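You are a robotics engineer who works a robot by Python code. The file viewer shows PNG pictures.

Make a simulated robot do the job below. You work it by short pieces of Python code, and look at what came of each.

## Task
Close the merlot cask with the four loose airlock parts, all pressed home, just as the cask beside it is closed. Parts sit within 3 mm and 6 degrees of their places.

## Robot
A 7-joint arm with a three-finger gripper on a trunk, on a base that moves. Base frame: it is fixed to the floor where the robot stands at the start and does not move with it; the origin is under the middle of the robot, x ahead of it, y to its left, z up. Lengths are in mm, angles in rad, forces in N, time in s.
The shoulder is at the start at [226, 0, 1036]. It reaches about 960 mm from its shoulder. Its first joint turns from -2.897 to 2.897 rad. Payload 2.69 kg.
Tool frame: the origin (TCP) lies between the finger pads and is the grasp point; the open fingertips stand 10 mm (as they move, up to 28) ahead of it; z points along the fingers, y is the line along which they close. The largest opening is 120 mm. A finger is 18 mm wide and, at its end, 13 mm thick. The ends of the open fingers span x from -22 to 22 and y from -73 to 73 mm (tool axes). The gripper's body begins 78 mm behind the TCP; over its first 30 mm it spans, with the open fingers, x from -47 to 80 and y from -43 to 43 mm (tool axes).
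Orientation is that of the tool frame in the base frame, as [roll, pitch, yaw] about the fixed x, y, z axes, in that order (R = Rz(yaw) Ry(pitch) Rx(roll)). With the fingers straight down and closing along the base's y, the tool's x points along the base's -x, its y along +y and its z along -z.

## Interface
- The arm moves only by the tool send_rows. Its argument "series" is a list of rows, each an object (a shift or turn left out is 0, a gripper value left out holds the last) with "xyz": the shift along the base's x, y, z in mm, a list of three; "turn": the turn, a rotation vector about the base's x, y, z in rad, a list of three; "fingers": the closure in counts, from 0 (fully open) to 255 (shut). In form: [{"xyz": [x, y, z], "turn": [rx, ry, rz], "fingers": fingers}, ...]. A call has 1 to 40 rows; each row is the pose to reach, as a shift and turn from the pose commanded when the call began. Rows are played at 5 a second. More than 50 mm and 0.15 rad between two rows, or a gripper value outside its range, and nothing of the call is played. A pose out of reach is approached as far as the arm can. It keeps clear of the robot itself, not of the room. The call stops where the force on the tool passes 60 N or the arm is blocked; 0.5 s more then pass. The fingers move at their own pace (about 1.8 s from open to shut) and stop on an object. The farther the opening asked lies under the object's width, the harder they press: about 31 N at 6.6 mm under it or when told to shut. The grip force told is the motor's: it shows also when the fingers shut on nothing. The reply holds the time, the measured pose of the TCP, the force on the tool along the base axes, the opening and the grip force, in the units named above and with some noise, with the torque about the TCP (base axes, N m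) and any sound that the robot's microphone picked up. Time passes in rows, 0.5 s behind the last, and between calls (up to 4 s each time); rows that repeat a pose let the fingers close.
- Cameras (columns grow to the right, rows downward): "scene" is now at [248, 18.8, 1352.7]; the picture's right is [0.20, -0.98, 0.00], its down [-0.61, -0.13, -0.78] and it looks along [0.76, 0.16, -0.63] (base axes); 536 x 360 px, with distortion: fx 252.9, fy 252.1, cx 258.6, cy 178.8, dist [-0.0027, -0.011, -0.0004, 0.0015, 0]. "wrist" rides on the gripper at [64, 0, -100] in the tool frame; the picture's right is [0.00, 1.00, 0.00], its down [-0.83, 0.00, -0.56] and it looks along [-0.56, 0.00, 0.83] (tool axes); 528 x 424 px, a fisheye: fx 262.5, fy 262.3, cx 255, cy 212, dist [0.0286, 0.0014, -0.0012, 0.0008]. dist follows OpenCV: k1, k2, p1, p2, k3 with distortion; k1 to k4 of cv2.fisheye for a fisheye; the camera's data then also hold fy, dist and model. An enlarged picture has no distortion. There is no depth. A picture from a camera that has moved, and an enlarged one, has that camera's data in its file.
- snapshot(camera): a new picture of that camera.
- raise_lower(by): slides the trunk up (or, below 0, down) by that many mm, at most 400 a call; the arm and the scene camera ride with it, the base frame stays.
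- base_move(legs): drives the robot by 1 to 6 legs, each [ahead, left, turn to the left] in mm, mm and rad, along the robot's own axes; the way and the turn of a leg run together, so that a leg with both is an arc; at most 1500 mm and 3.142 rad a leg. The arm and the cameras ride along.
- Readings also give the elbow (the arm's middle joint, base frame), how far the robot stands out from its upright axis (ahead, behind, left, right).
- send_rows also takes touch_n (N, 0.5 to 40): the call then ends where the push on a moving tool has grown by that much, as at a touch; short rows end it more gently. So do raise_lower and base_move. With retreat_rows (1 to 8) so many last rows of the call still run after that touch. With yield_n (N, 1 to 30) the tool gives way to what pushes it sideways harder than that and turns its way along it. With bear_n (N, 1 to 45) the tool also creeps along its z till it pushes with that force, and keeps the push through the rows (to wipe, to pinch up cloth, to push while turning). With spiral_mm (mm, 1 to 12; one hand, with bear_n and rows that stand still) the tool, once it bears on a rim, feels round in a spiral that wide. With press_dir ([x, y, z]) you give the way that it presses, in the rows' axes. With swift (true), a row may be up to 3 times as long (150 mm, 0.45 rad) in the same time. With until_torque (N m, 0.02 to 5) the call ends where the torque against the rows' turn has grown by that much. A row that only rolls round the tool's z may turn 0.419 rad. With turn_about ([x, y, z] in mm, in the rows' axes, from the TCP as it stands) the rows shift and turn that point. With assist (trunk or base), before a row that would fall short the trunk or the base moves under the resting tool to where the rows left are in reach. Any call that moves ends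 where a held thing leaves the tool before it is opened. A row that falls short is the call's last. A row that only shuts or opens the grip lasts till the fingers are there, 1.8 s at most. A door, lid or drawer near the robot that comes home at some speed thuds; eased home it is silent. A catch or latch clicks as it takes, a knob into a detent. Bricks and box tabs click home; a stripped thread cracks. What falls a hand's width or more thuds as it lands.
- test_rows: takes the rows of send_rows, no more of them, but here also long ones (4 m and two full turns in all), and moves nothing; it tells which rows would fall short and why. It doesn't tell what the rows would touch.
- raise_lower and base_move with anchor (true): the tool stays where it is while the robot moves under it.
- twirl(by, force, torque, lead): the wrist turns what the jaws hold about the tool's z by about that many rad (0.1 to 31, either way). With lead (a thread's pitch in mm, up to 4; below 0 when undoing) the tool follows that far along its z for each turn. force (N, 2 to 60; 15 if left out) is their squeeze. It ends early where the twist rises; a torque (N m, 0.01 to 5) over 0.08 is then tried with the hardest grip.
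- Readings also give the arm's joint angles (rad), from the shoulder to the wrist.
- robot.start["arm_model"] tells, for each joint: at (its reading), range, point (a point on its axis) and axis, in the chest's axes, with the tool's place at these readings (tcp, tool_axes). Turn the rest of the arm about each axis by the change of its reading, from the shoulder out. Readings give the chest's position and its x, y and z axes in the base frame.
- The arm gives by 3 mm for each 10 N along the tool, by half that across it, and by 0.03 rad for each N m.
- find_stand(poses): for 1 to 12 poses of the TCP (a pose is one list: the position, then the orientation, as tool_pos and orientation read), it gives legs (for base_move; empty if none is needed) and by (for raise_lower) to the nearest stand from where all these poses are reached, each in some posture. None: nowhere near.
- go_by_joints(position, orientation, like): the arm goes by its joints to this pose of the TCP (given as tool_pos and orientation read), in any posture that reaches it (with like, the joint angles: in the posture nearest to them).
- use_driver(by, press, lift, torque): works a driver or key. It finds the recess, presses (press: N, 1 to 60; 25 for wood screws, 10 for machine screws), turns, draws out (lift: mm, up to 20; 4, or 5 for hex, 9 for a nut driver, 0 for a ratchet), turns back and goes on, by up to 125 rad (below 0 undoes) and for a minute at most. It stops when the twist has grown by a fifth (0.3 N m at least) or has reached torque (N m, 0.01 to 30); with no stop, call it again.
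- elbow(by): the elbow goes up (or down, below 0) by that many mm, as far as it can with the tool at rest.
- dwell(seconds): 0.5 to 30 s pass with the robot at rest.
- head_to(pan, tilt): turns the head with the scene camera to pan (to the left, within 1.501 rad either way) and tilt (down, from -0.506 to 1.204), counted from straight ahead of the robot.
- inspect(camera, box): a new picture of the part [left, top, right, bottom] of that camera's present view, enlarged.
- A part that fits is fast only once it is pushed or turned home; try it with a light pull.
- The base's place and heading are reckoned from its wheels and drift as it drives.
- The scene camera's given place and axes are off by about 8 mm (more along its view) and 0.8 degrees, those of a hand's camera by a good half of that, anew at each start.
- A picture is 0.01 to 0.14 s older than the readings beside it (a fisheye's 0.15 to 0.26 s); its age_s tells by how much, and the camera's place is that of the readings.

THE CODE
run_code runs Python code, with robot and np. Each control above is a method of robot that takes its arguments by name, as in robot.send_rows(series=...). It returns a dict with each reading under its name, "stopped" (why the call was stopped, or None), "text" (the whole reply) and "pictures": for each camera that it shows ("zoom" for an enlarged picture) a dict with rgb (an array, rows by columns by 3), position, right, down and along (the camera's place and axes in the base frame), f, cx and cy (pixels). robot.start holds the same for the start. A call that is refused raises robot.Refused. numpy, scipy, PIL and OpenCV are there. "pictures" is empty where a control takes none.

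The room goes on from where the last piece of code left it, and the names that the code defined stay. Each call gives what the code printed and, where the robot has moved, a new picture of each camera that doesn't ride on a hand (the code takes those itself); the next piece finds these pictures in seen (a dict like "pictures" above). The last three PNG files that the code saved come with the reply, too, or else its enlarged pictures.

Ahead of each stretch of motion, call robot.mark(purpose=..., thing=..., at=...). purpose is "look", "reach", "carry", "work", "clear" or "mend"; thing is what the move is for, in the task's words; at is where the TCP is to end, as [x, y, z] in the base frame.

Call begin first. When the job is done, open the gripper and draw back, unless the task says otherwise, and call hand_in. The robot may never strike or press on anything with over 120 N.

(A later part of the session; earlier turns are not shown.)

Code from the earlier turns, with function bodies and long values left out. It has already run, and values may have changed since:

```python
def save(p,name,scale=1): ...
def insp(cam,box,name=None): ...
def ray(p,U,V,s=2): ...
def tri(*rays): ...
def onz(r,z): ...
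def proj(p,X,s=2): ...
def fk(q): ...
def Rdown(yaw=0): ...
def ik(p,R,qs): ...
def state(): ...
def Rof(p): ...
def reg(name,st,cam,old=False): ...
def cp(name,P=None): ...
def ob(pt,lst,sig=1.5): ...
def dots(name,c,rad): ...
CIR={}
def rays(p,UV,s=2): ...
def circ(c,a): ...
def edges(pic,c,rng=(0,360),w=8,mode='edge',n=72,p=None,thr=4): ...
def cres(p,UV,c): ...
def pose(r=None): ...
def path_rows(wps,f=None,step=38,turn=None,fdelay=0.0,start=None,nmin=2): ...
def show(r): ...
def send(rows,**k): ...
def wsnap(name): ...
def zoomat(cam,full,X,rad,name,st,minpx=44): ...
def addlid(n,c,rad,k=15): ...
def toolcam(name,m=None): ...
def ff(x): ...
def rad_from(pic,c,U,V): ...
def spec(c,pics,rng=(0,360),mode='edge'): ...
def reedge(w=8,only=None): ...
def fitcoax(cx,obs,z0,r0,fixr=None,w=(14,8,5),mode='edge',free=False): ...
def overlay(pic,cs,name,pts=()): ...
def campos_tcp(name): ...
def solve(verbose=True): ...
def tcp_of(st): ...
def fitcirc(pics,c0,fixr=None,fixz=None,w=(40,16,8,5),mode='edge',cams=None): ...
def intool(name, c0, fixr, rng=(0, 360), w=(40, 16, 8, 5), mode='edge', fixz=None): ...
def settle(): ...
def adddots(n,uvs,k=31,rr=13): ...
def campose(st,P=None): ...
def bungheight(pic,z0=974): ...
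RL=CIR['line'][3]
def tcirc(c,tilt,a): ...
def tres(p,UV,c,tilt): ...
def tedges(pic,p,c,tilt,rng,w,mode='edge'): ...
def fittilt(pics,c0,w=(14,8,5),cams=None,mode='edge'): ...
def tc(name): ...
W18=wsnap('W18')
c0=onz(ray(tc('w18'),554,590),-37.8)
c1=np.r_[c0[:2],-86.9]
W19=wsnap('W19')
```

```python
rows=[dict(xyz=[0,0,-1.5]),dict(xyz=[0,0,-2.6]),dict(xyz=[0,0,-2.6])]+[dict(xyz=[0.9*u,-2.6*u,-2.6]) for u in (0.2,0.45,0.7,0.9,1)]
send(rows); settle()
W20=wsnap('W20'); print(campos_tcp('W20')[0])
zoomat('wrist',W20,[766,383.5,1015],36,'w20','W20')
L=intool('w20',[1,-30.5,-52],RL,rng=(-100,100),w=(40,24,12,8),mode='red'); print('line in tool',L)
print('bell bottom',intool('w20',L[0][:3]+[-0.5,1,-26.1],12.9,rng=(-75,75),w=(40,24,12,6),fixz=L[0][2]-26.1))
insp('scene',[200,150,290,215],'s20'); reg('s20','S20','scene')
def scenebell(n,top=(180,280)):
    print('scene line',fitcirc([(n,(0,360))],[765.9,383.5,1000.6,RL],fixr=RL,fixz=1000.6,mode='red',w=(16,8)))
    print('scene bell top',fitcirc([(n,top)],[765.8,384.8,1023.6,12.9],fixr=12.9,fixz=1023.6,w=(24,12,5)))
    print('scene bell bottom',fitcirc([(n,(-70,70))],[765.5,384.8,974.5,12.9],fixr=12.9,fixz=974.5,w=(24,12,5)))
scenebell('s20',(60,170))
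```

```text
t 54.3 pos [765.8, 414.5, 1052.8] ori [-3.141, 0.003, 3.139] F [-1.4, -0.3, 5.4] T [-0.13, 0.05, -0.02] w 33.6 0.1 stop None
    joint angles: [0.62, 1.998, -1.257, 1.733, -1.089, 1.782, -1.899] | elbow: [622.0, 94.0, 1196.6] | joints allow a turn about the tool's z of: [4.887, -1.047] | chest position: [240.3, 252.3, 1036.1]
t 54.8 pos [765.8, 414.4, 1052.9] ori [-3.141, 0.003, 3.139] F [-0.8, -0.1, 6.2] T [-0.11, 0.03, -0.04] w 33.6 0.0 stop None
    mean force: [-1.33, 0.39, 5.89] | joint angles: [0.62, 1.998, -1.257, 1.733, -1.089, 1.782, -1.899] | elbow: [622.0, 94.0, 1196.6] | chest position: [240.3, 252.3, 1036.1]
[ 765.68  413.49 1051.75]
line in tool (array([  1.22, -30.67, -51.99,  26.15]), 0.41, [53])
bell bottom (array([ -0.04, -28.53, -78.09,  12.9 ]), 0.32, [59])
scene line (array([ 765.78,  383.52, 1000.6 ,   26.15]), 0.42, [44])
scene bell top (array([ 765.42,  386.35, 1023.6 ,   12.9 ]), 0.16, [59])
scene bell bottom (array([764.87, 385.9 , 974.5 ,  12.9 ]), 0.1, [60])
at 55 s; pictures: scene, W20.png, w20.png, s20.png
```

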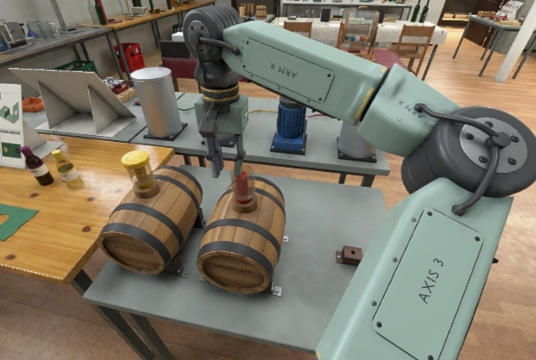

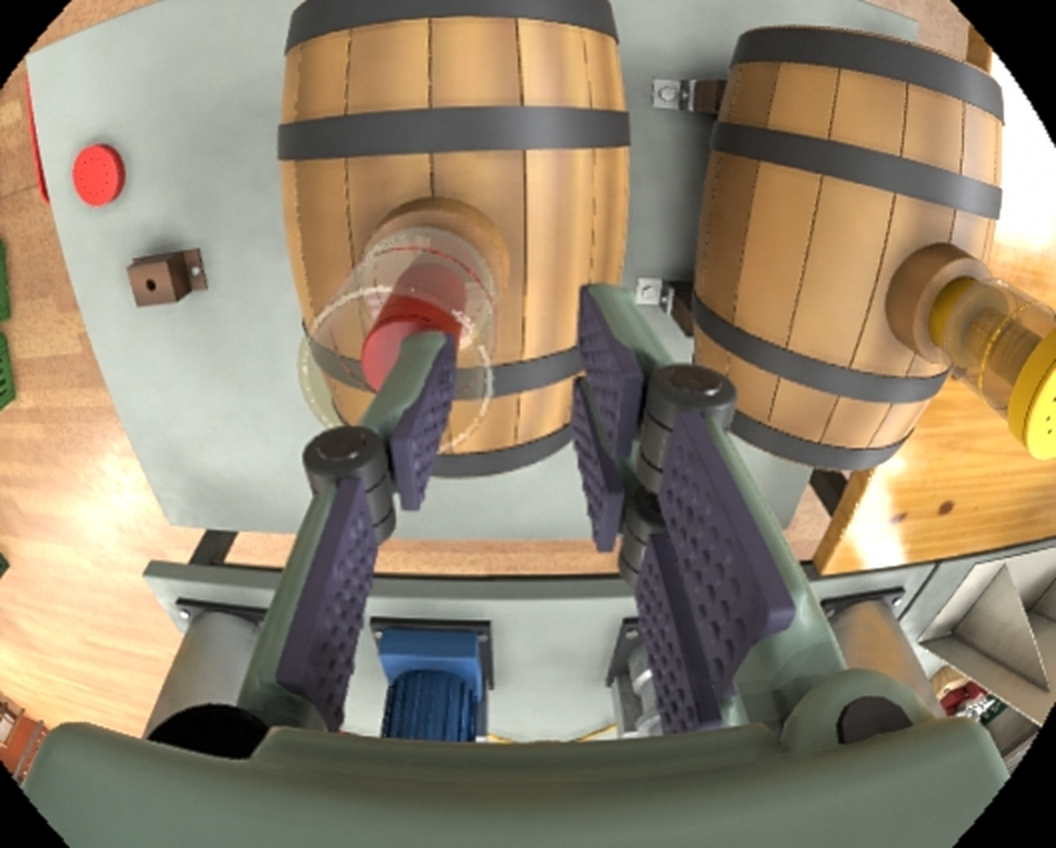

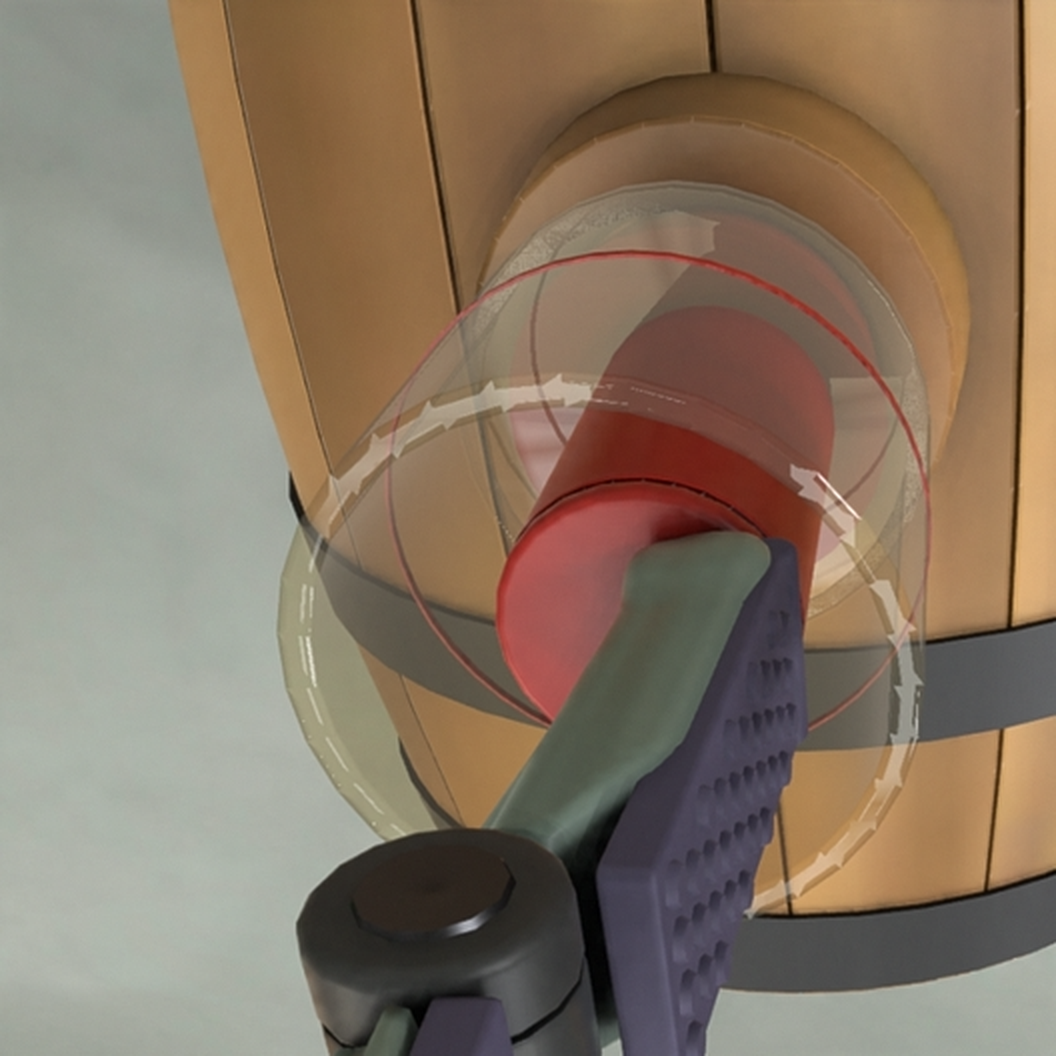

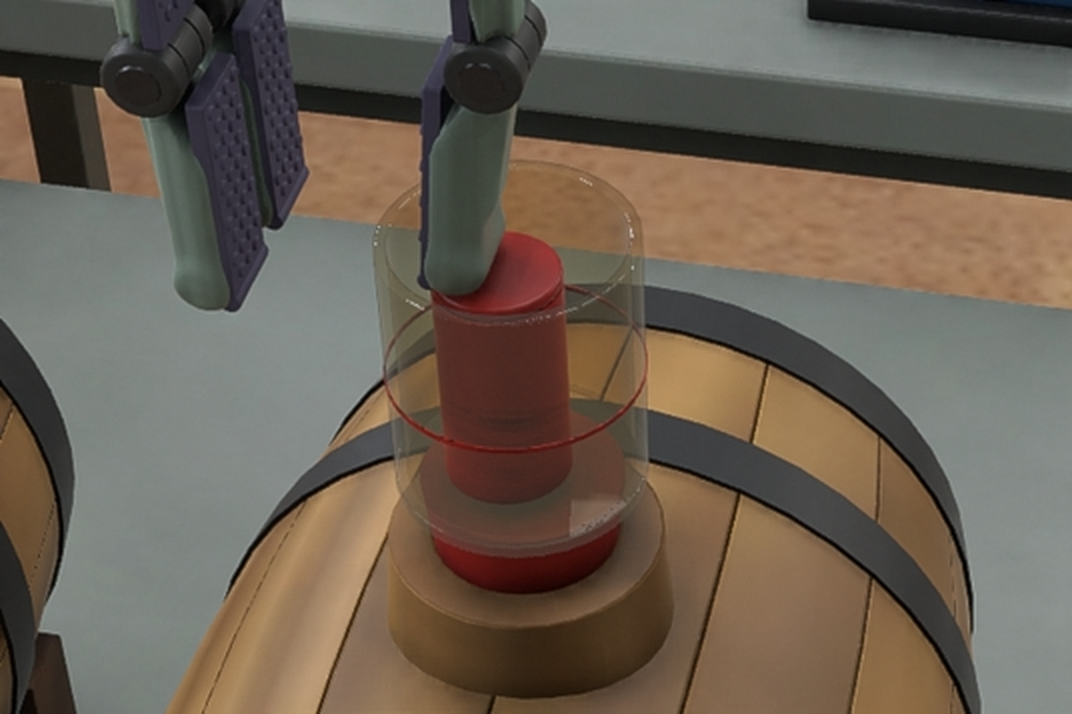

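```python
send([dict(xyz=[0,0,d]) for d in (0.4,0.8,1.1,1.4,1.6)]); settle()
W21=wsnap('W21'); print(campos_tcp('W21')[0])
zoomat('wrist',W21,[766,383.5,1015],36,'w21','W21')
L=intool('w21',[1,-30.5,-52.5],RL,rng=(-100,100),w=(40,24,12,8),mode='red'); print('line in tool',L)
print('bell bottom',intool('w21',L[0][:3]+[-0.5,1,-26.1],12.9,rng=(-75,75),w=(40,24,12,6),fixz=L[0][2]-26.1))
insp('scene',[200,150,290,215],'s21'); reg('s21','S21','scene')
scenebell('s21',(60,170))
```

```text
t 55.9 pos [766.1, 414.1, 1052.9] ori [3.14, 0.003, 3.139] F [-0.8, 1.4, 2.2] T [-0.01, 0.0, -0.01] w 33.3 0.1 stop None
    joint angles: [0.62, 1.998, -1.255, 1.731, -1.089, 1.782, -1.899] | elbow: [622.0, 94.0, 1196.6] | joints allow a turn about the tool's z of: [4.887, -1.047] | chest position: [240.5, 252.4, 1036.0]
t 56.4 pos [766.0, 414.2, 1052.9] ori [3.14, 0.003, 3.139] F [-0.4, 1.6, 3.1] T [-0.02, 0.0, 0.0] w 33.3 0.1 stop None
    mean force: [-0.44, 1.03, 3.12] | joint angles: [0.62, 1.998, -1.255, 1.731, -1.089, 1.78, -1.899] | elbow: [622.0, 94.0, 1196.6] | chest position: [240.6, 252.4, 1036.0]
[ 766.34  413.61 1052.19]
line in tool (array([  0.62, -31.13, -52.34,  26.15]), 0.39, [56])
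bell bottom (array([  0.06, -29.37, -78.44,  12.9 ]), 0.29, [58])
scene line (array([ 765.76,  383.48, 1000.6 ,   26.15]), 0.32, [42])
scene bell top (array([ 765.98,  385.8 , 1023.6 ,   12.9 ]), 0.24, [57])
scene bell bottom (array([765.58, 385.49, 974.5 ,  12.9 ]), 0.13, [60])
at 56 s; pictures: scene, W21.png, w21.png, s21.png
```

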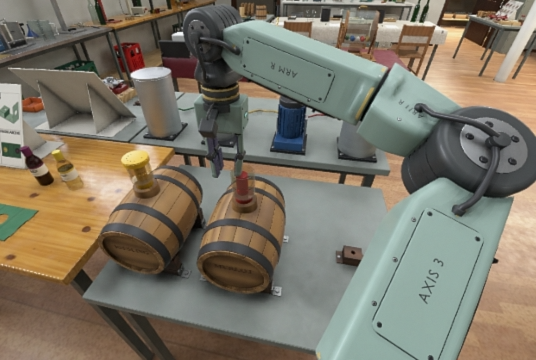

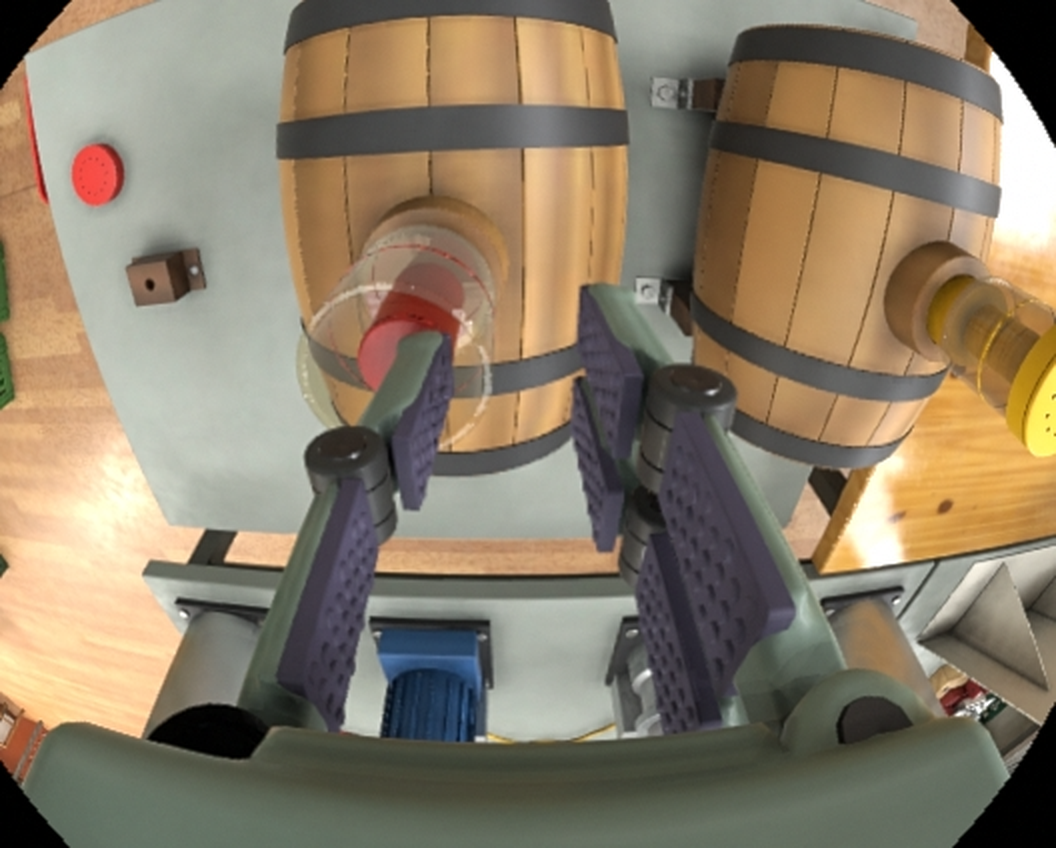

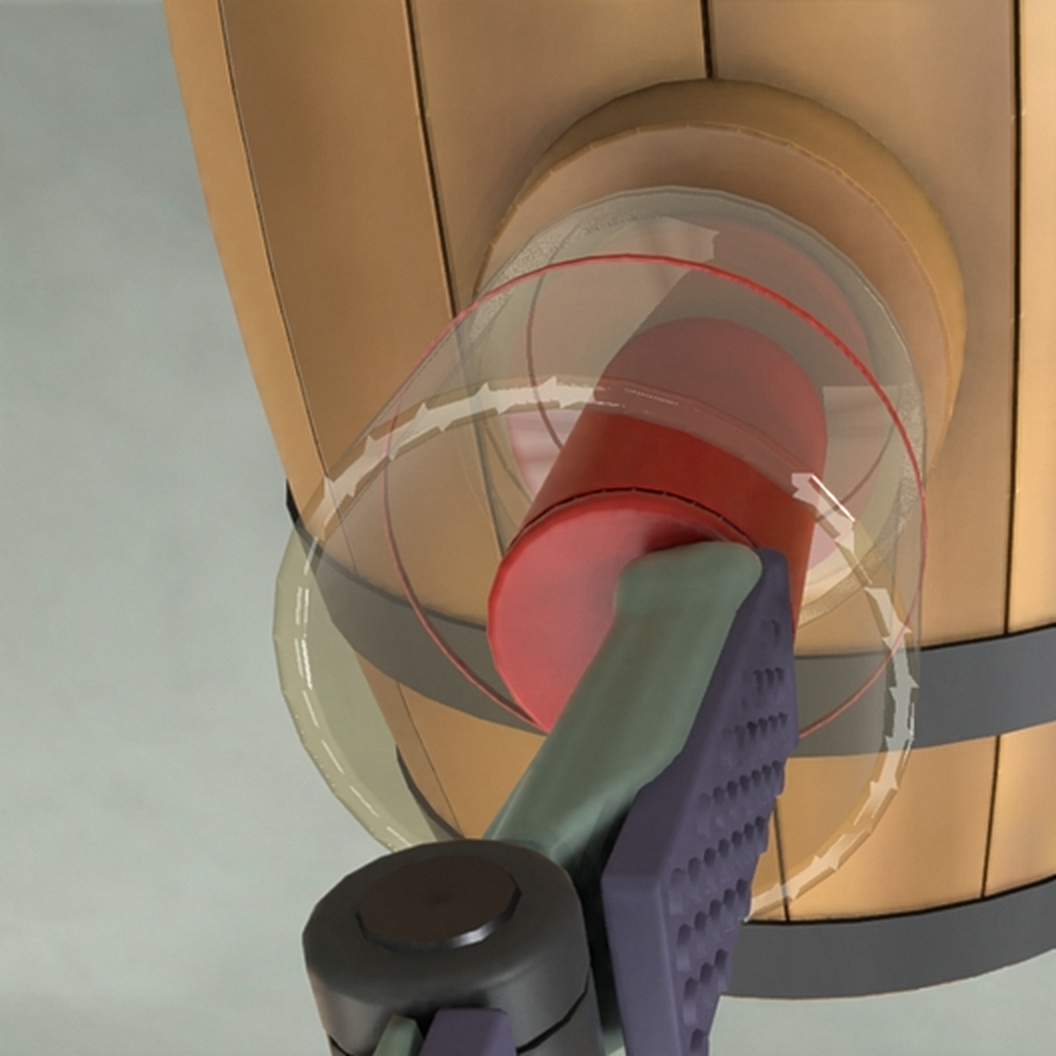

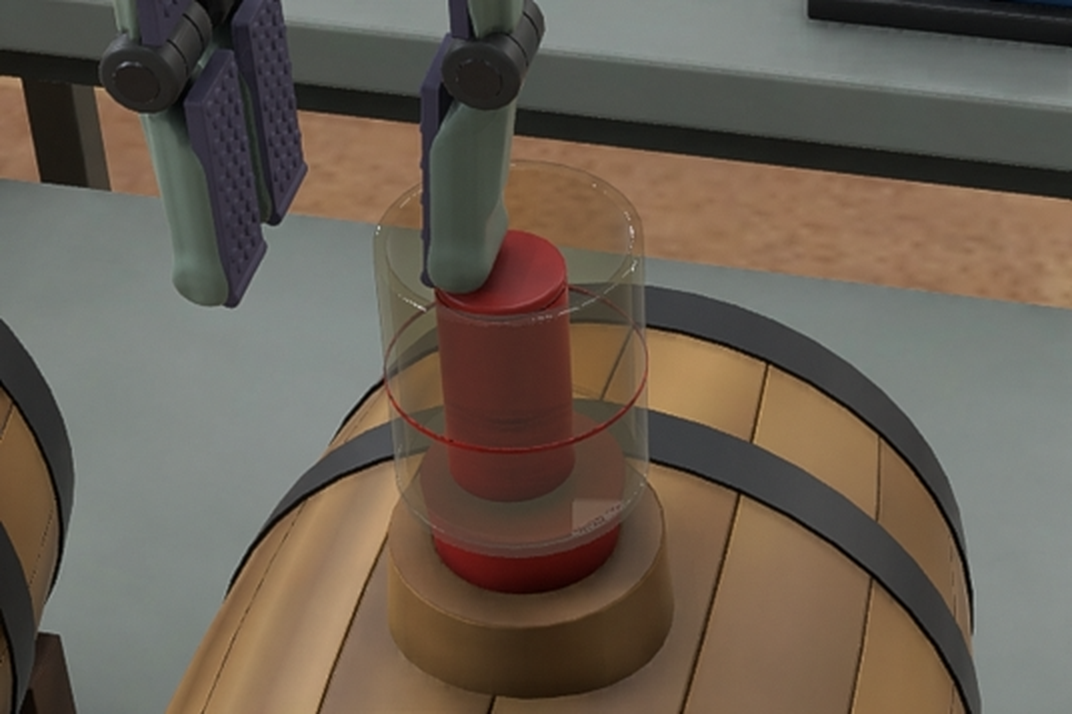

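```python
rows=[dict(xyz=[0,y,z]) for y,z in [(-0.3,0.3),(-0.6,0.6),(-0.7,0.9),(-0.7,1.2),(-0.7,1.5),(-0.7,1.8),(-0.7,2.2),(-0.7,3),(-0.7,5)]]
send(rows); settle()
W22=wsnap('W22'); print(campos_tcp('W22')[0])
zoomat('wrist',W22,[766,383.5,1015],36,'w22','W22')
L=intool('w22',[1,-30.5,-55.5],RL,rng=(-100,100),w=(40,24,12,8),mode='red'); print('line in tool',L)
print('bell bottom',intool('w22',L[0][:3]+[-0.3,0,-26.1],12.9,rng=(-75,75),w=(40,24,12,6),fixz=L[0][2]-26.1))
insp('scene',[200,150,290,215],'s22'); reg('s22','S22','scene')
scenebell('s22',(60,170))
```

```text
t 58.5 pos [766.3, 411.7, 1057.6] ori [3.139, 0.004, 3.14] F [0.4, -0.2, -0.7] T [0.0, 0.02, 0.0] w 33.3 0.1 stop None
    joint angles: [0.623, 2.004, -1.248, 1.724, -1.084, 1.789, -1.904] | elbow: [623.1, 96.3, 1196.6] | joints allow a turn about the tool's z of: [4.887, -1.047] | chest position: [240.7, 252.3, 1036.0]
t 59.0 pos [766.4, 411.8, 1057.5] ori [3.139, 0.004, 3.14] F [-0.2, -0.3, 0.2] T [-0.01, 0.03, 0.02] w 33.3 0.2 stop None
    mean force: [0.19, -0.24, -0.18] | joint angles: [0.623, 2.004, -1.248, 1.724, -1.084, 1.789, -1.904] | elbow: [623.1, 96.3, 1196.6] | chest position: [240.7, 252.4, 1036.0]
[ 766.45  413.5  1056.86]
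line in tool (array([  0.4 , -29.12, -57.28,  26.15]), 0.44, [53])
bell bottom (array([  0.13, -29.32, -83.38,  12.9 ]), 0.26, [57])
scene line (array([ 765.79,  383.5 , 1000.6 ,   26.15]), 0.61, [43])
scene bell top (array([ 766.45,  383.99, 1023.6 ,   12.9 ]), 0.2, [59])
scene bell bottom (array([765.93, 383.62, 974.5 ,  12.9 ]), 0.12, [60])
at 59 s; pictures: scene, W22.png, w22.png, s22.png
```

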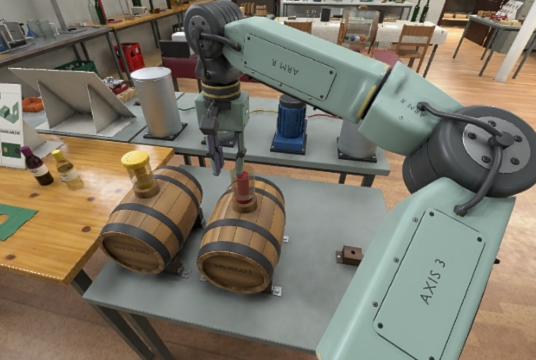

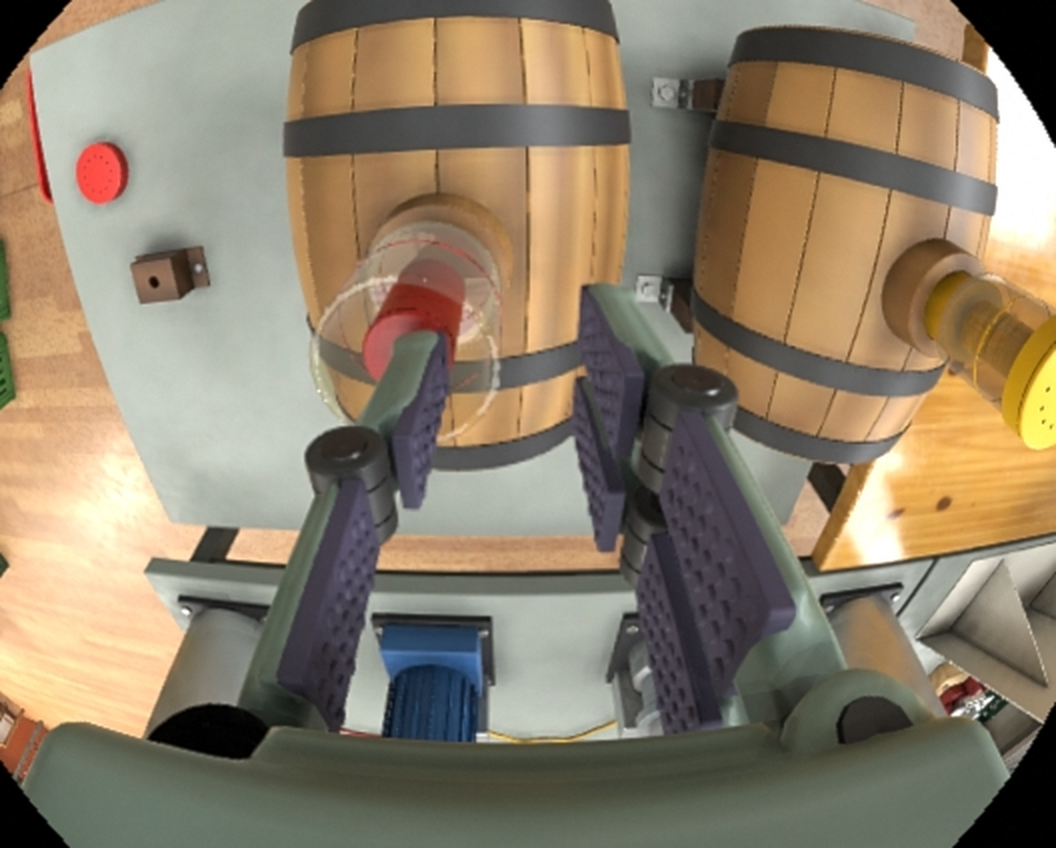

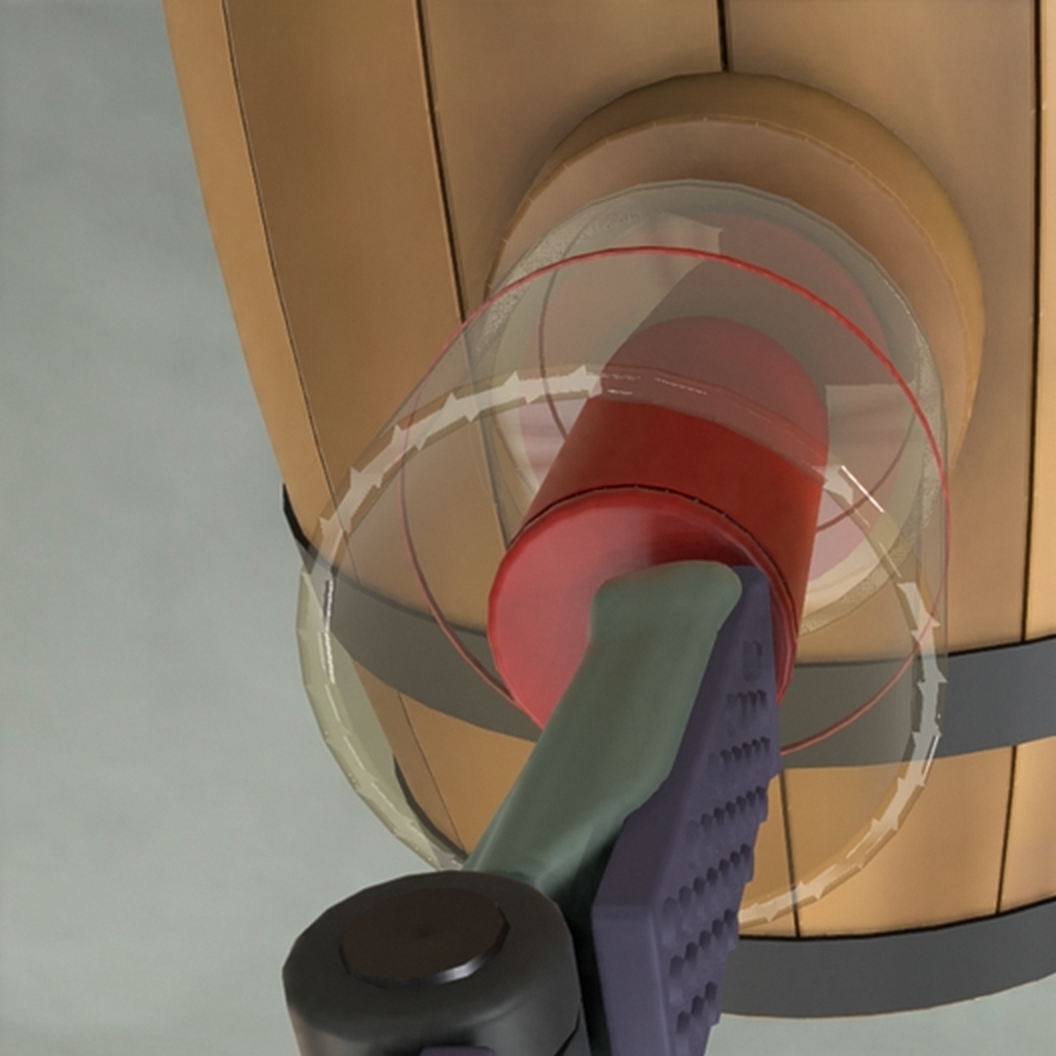

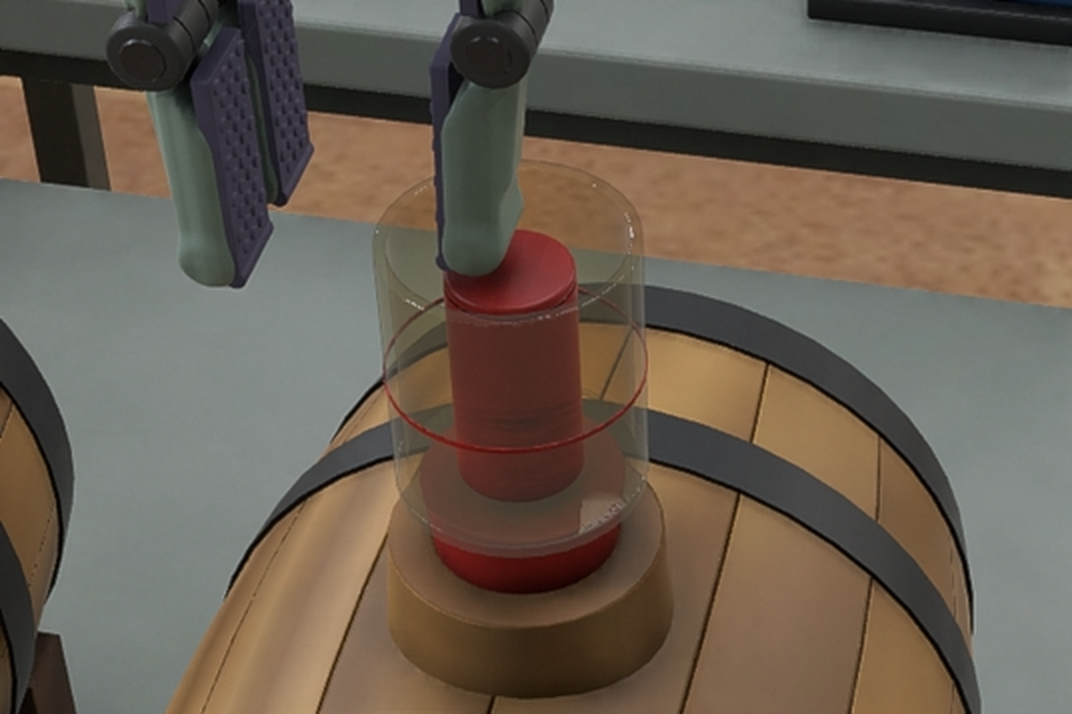

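```python
robot.mark(purpose='reach',thing='lid',at=[708.6,36.3,748.5])
p0=pose()[0]
rows=path_rows([p0+[0,0,45],[740,220,1060],[711,42,860],[709.5,36.5,786]],step=46,turn=[0,0,0.002])
rows=[dict(xyz=[0,0,6])]+rows
n=len(rows)
for i,x in enumerate(rows): x['fingers']=int(np.interp(i,[0,5,n-4,n],[185,185,90,90]))
print(len(rows),[x['xyz'] for x in rows[:6]],robot.test_rows(series=rows)['text'])
send(rows); settle()
W23=wsnap('W23'); print(campos_tcp('W23')[0])
zoomat('wrist',W23,CIR['lidT'][:3],36,'w23','W23')
print('lid in tool',intool('w23',CIR['lidT'][:3]-campos_tcp('W23')[0],28.84,rng=(80,280),w=(60,30,12,6)))
insp('scene',[200,150,290,215],'s23'); reg('s23','S23','scene')
scenebell('s23',(80,280))
```

```text
18 [[0, 0, 6], [-0.0, -0.03, 17.29], [-0.37, -2.72, 37.67], [-3.39, -24.66, 39.49], [-7.93, -57.59, 32.24], [-12.98, -94.32, 24.1]] every row is in reach
t 63.6 pos [709.7, 37.9, 786.7] ori [-3.141, 0.006, 3.141] F [-0.4, 0.2, 0.2] T [0.02, 0.03, 0.01] w 77.2 0.1 stop None
    joint angles: [1.573, 1.566, -1.604, 2.075, -1.593, 1.539, -2.632] | elbow: [375.2, -107.3, 1031.5] | joints allow a turn about the tool's z of: [5.585, -0.349] | chest position: [240.7, 252.4, 1035.8]
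t 64.1 pos [709.8, 37.8, 786.7] ori [-3.141, 0.006, 3.141] F [-0.3, 0.2, 0.5] T [0.05, 0.0, 0.02] w 77.2 0.0 stop None
    mean force: [-0.09, -0.13, -0.03] | joint angles: [1.573, 1.566, -1.604, 2.075, -1.593, 1.539, -2.632] | elbow: [375.2, -107.3, 1031.5] | chest position: [240.7, 252.4, 1035.8]
[709.72  38.17 787.9 ]
lid in tool (array([ -0.42,  -1.78, -56.07,  28.84]), 0.33, [60])
scene line (array([ 765.79,  383.48, 1000.6 ,   26.15]), 0.46, [47])
scene bell top (array([ 766.49,  384.  , 1023.6 ,   12.9 ]), 0.21, [60])
scene bell bottom (array([765.89, 383.62, 974.5 ,  12.9 ]), 0.08, [60])
at 64 s; pictures: scene, W23.png, w23.png, s23.png
```

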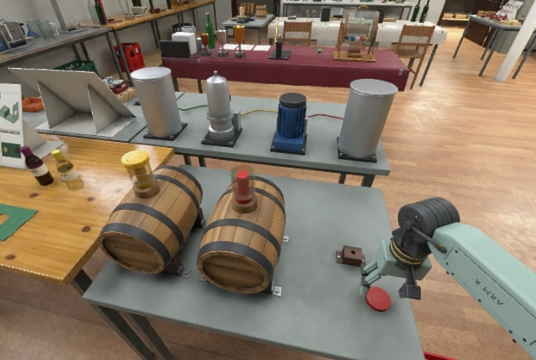

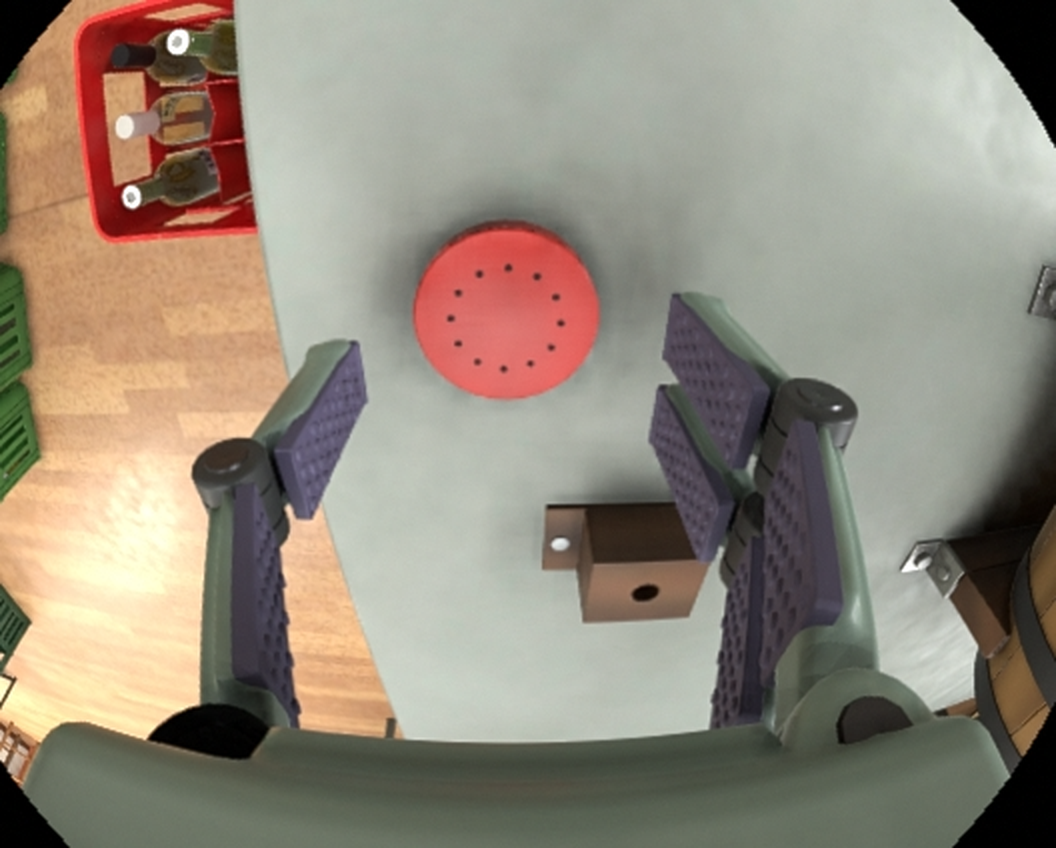

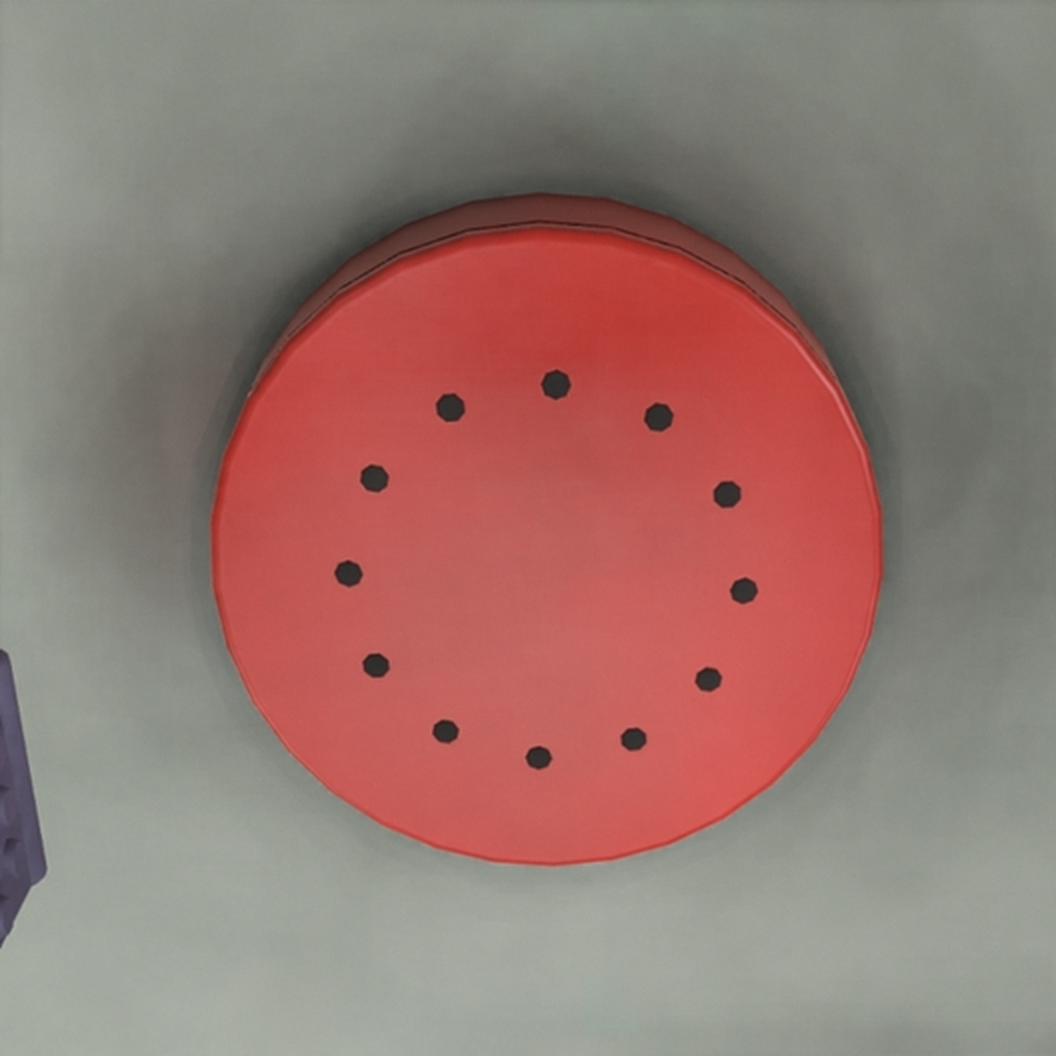

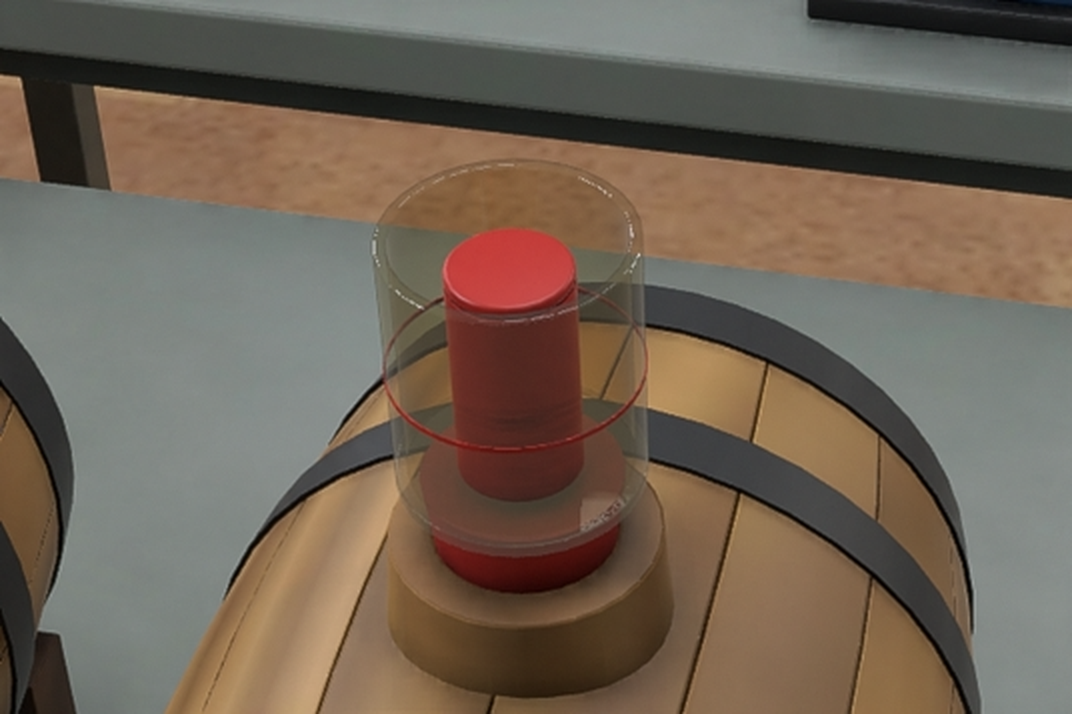

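```python
X=np.array([onz(ray(cp('ref1'),*u),1036.5) for u in [(376,181),(392,154),(429,131),(476,117),(522,115),(556,126),(567,148),(553,174),(517,198),(469,213),(420,215),(386,203)]]); C=X.mean(0)
print('ref holes',(np.degrees(np.arctan2(X[:,1]-C[1],X[:,0]-C[0]))+15)%30-15)
rows=path_rows([[-0.4,-2.1,-14],[-0.4,-2.1,-38.5]],start=[0,0,0],step=15)
rows+=[dict(xyz=[-0.4,-2.1,-38.5],fingers=110),dict(xyz=[-0.4,-2.1,-38.5],fingers=160)]
send(rows)
W24=wsnap('W24'); print(campos_tcp('W24')[0])
zoomat('wrist',W24,CIR['lidT'][:3],36,'w24','W24')
print('lid in tool',intool('w24',[0,0.3,-17.6],28.84,rng=(100,260),w=(60,30,12,6)))
```

```text
ref holes [ 0.6  -0.13 -0.12  0.12  0.37  0.2  -0.28 -0.09 -0.09  0.44  0.01  0.02]
t 66.3 pos [708.5, 37.6, 749.8] ori [-3.141, 0.004, 3.141] F [0.2, 0.1, -0.2] T [-0.01, -0.02, 0.0] w 57.3 30.4 stop None
    mean force: [0.04, -0.08, 0.28] | joint angles: [1.574, 1.524, -1.684, 2.065, -1.667, 1.491, -2.639] | elbow: [376.1, -107.0, 1015.4] | joints allow a turn about the tool's z of: [5.76, -0.349] | chest position: [240.7, 252.4, 1035.8]
[706.7   36.31 748.39]
lid in tool (array([  1.25,   0.09, -17.47,  28.84]), 0.29, [60])
at 66 s; pictures: scene, W24.png, w24.png
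```

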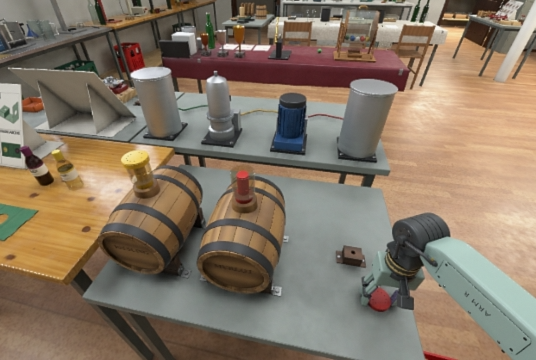

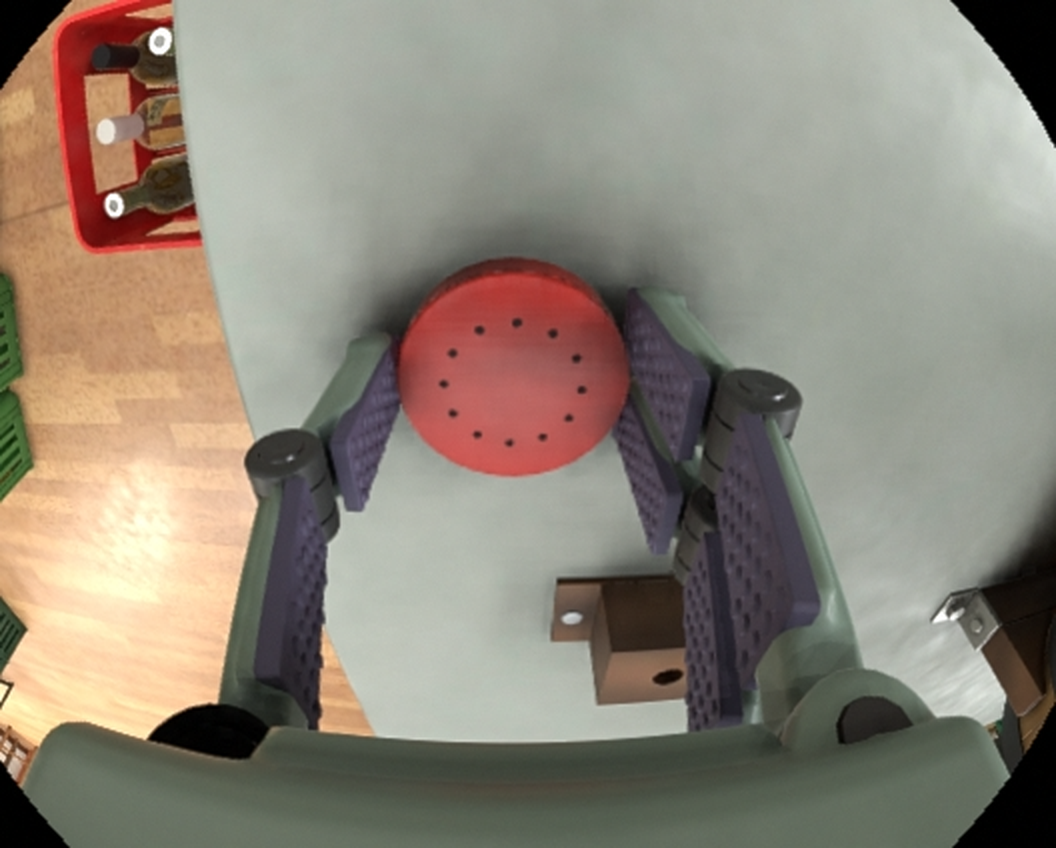

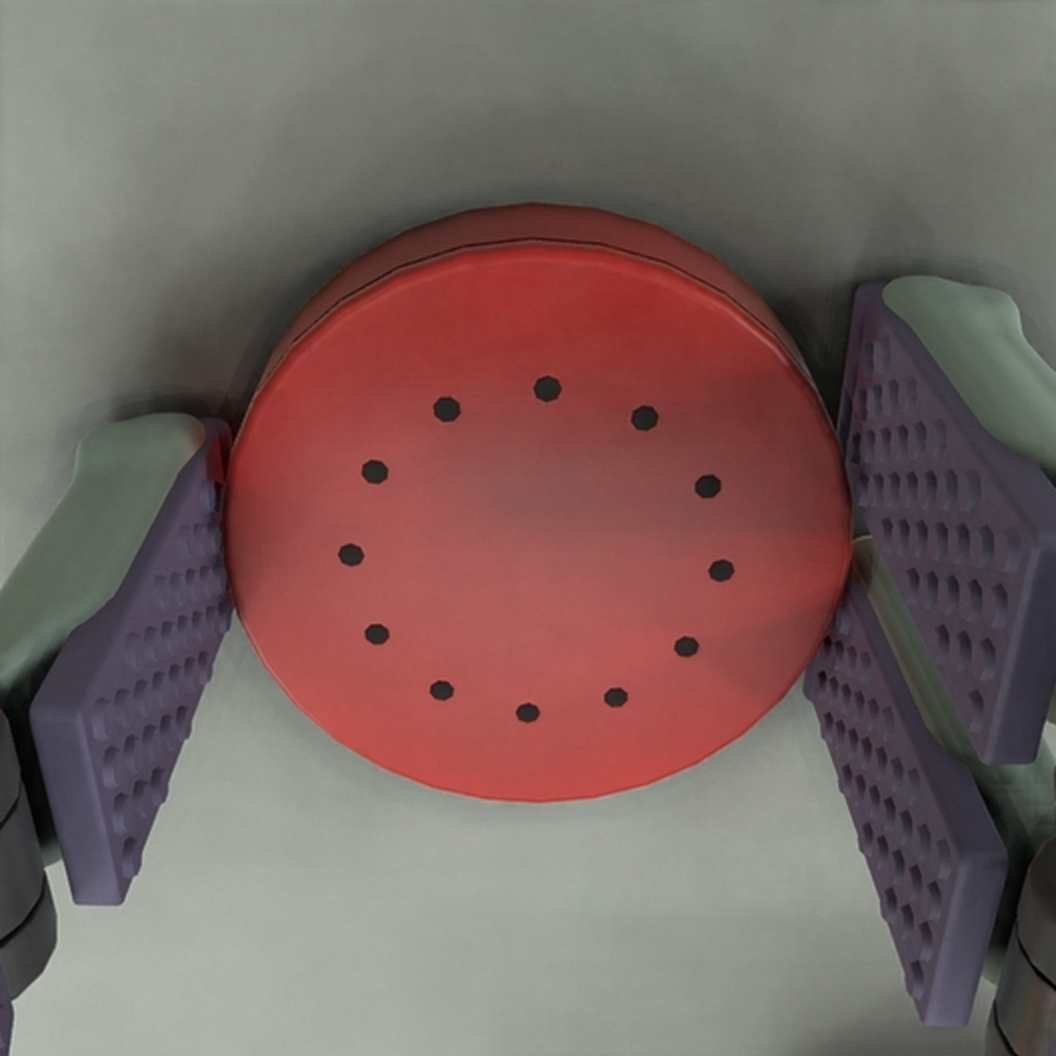

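```python
robot.mark(purpose='carry',thing='lid onto the airlock body',at=[765,384,1052])
p0=pose()[0]
rows=path_rows([p0+[1,4,80],[740,215,1065],[765.5,384.5,1083]],step=44,turn=[-0.008,0.008,0])
print(len(rows),robot.test_rows(series=rows)['text'])
send(rows); settle()
W25=wsnap('W25'); print(campos_tcp('W25')[0])
zoomat('wrist',W25,[766,383.5,1035],42,'w25','W25')
print('lid in tool',intool('w25',[1.25,0.1,-17.5],28.84,rng=(100,260),w=(20,12,6)),intool('w25',[1.25,0.1,-29.8],28.9,rng=(-55,55),w=(16,10,6),fixz=-29.8))
print('line in tool',intool('w25',[1,0,-82],RL,rng=(-70,70),w=(50,24,12,8),mode='red'))
insp('scene',[195,135,295,210],'s25'); reg('s25','S25','scene')
```

```text
17 every row is in reach
t 70.3 pos [766.7, 385.3, 1080.4] ori [-3.139, -0.005, -3.141] F [0.5, -0.8, -0.4] T [-0.03, 0.03, 0.01] w 57.3 30.6 stop None
    joint angles: [0.682, 2.037, -1.213, 1.696, -1.042, 1.831, -1.967] | elbow: [604.3, 80.2, 1208.8] | joints allow a turn about the tool's z of: [4.887, -1.047] | chest position: [239.7, 252.2, 1034.8]
t 70.8 pos [766.6, 385.3, 1080.5] ori [-3.141, -0.005, -3.141] F [-0.6, 1.1, 0.1] T [-0.01, 0.01, 0.01] w 57.3 30.9 stop None
    mean force: [-0.11, 0.26, -0.65] | joint angles: [0.684, 2.037, -1.213, 1.696, -1.042, 1.831, -1.967] | elbow: [604.3, 80.2, 1208.8] | chest position: [239.6, 252.4, 1034.8]
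[ 765.62  385.18 1079.19]
lid in tool (array([  1.57,   0.1 , -17.87,  28.84]), 0.24, [58]) (array([  1.09,   0.09, -29.8 ,  28.9 ]), 0.62, [59])
line in tool (array([  0.79,  -1.93, -80.33,  26.15]), 0.19, [59])
at 71 s; pictures: scene, W25.png, w25.png, s25.png
```

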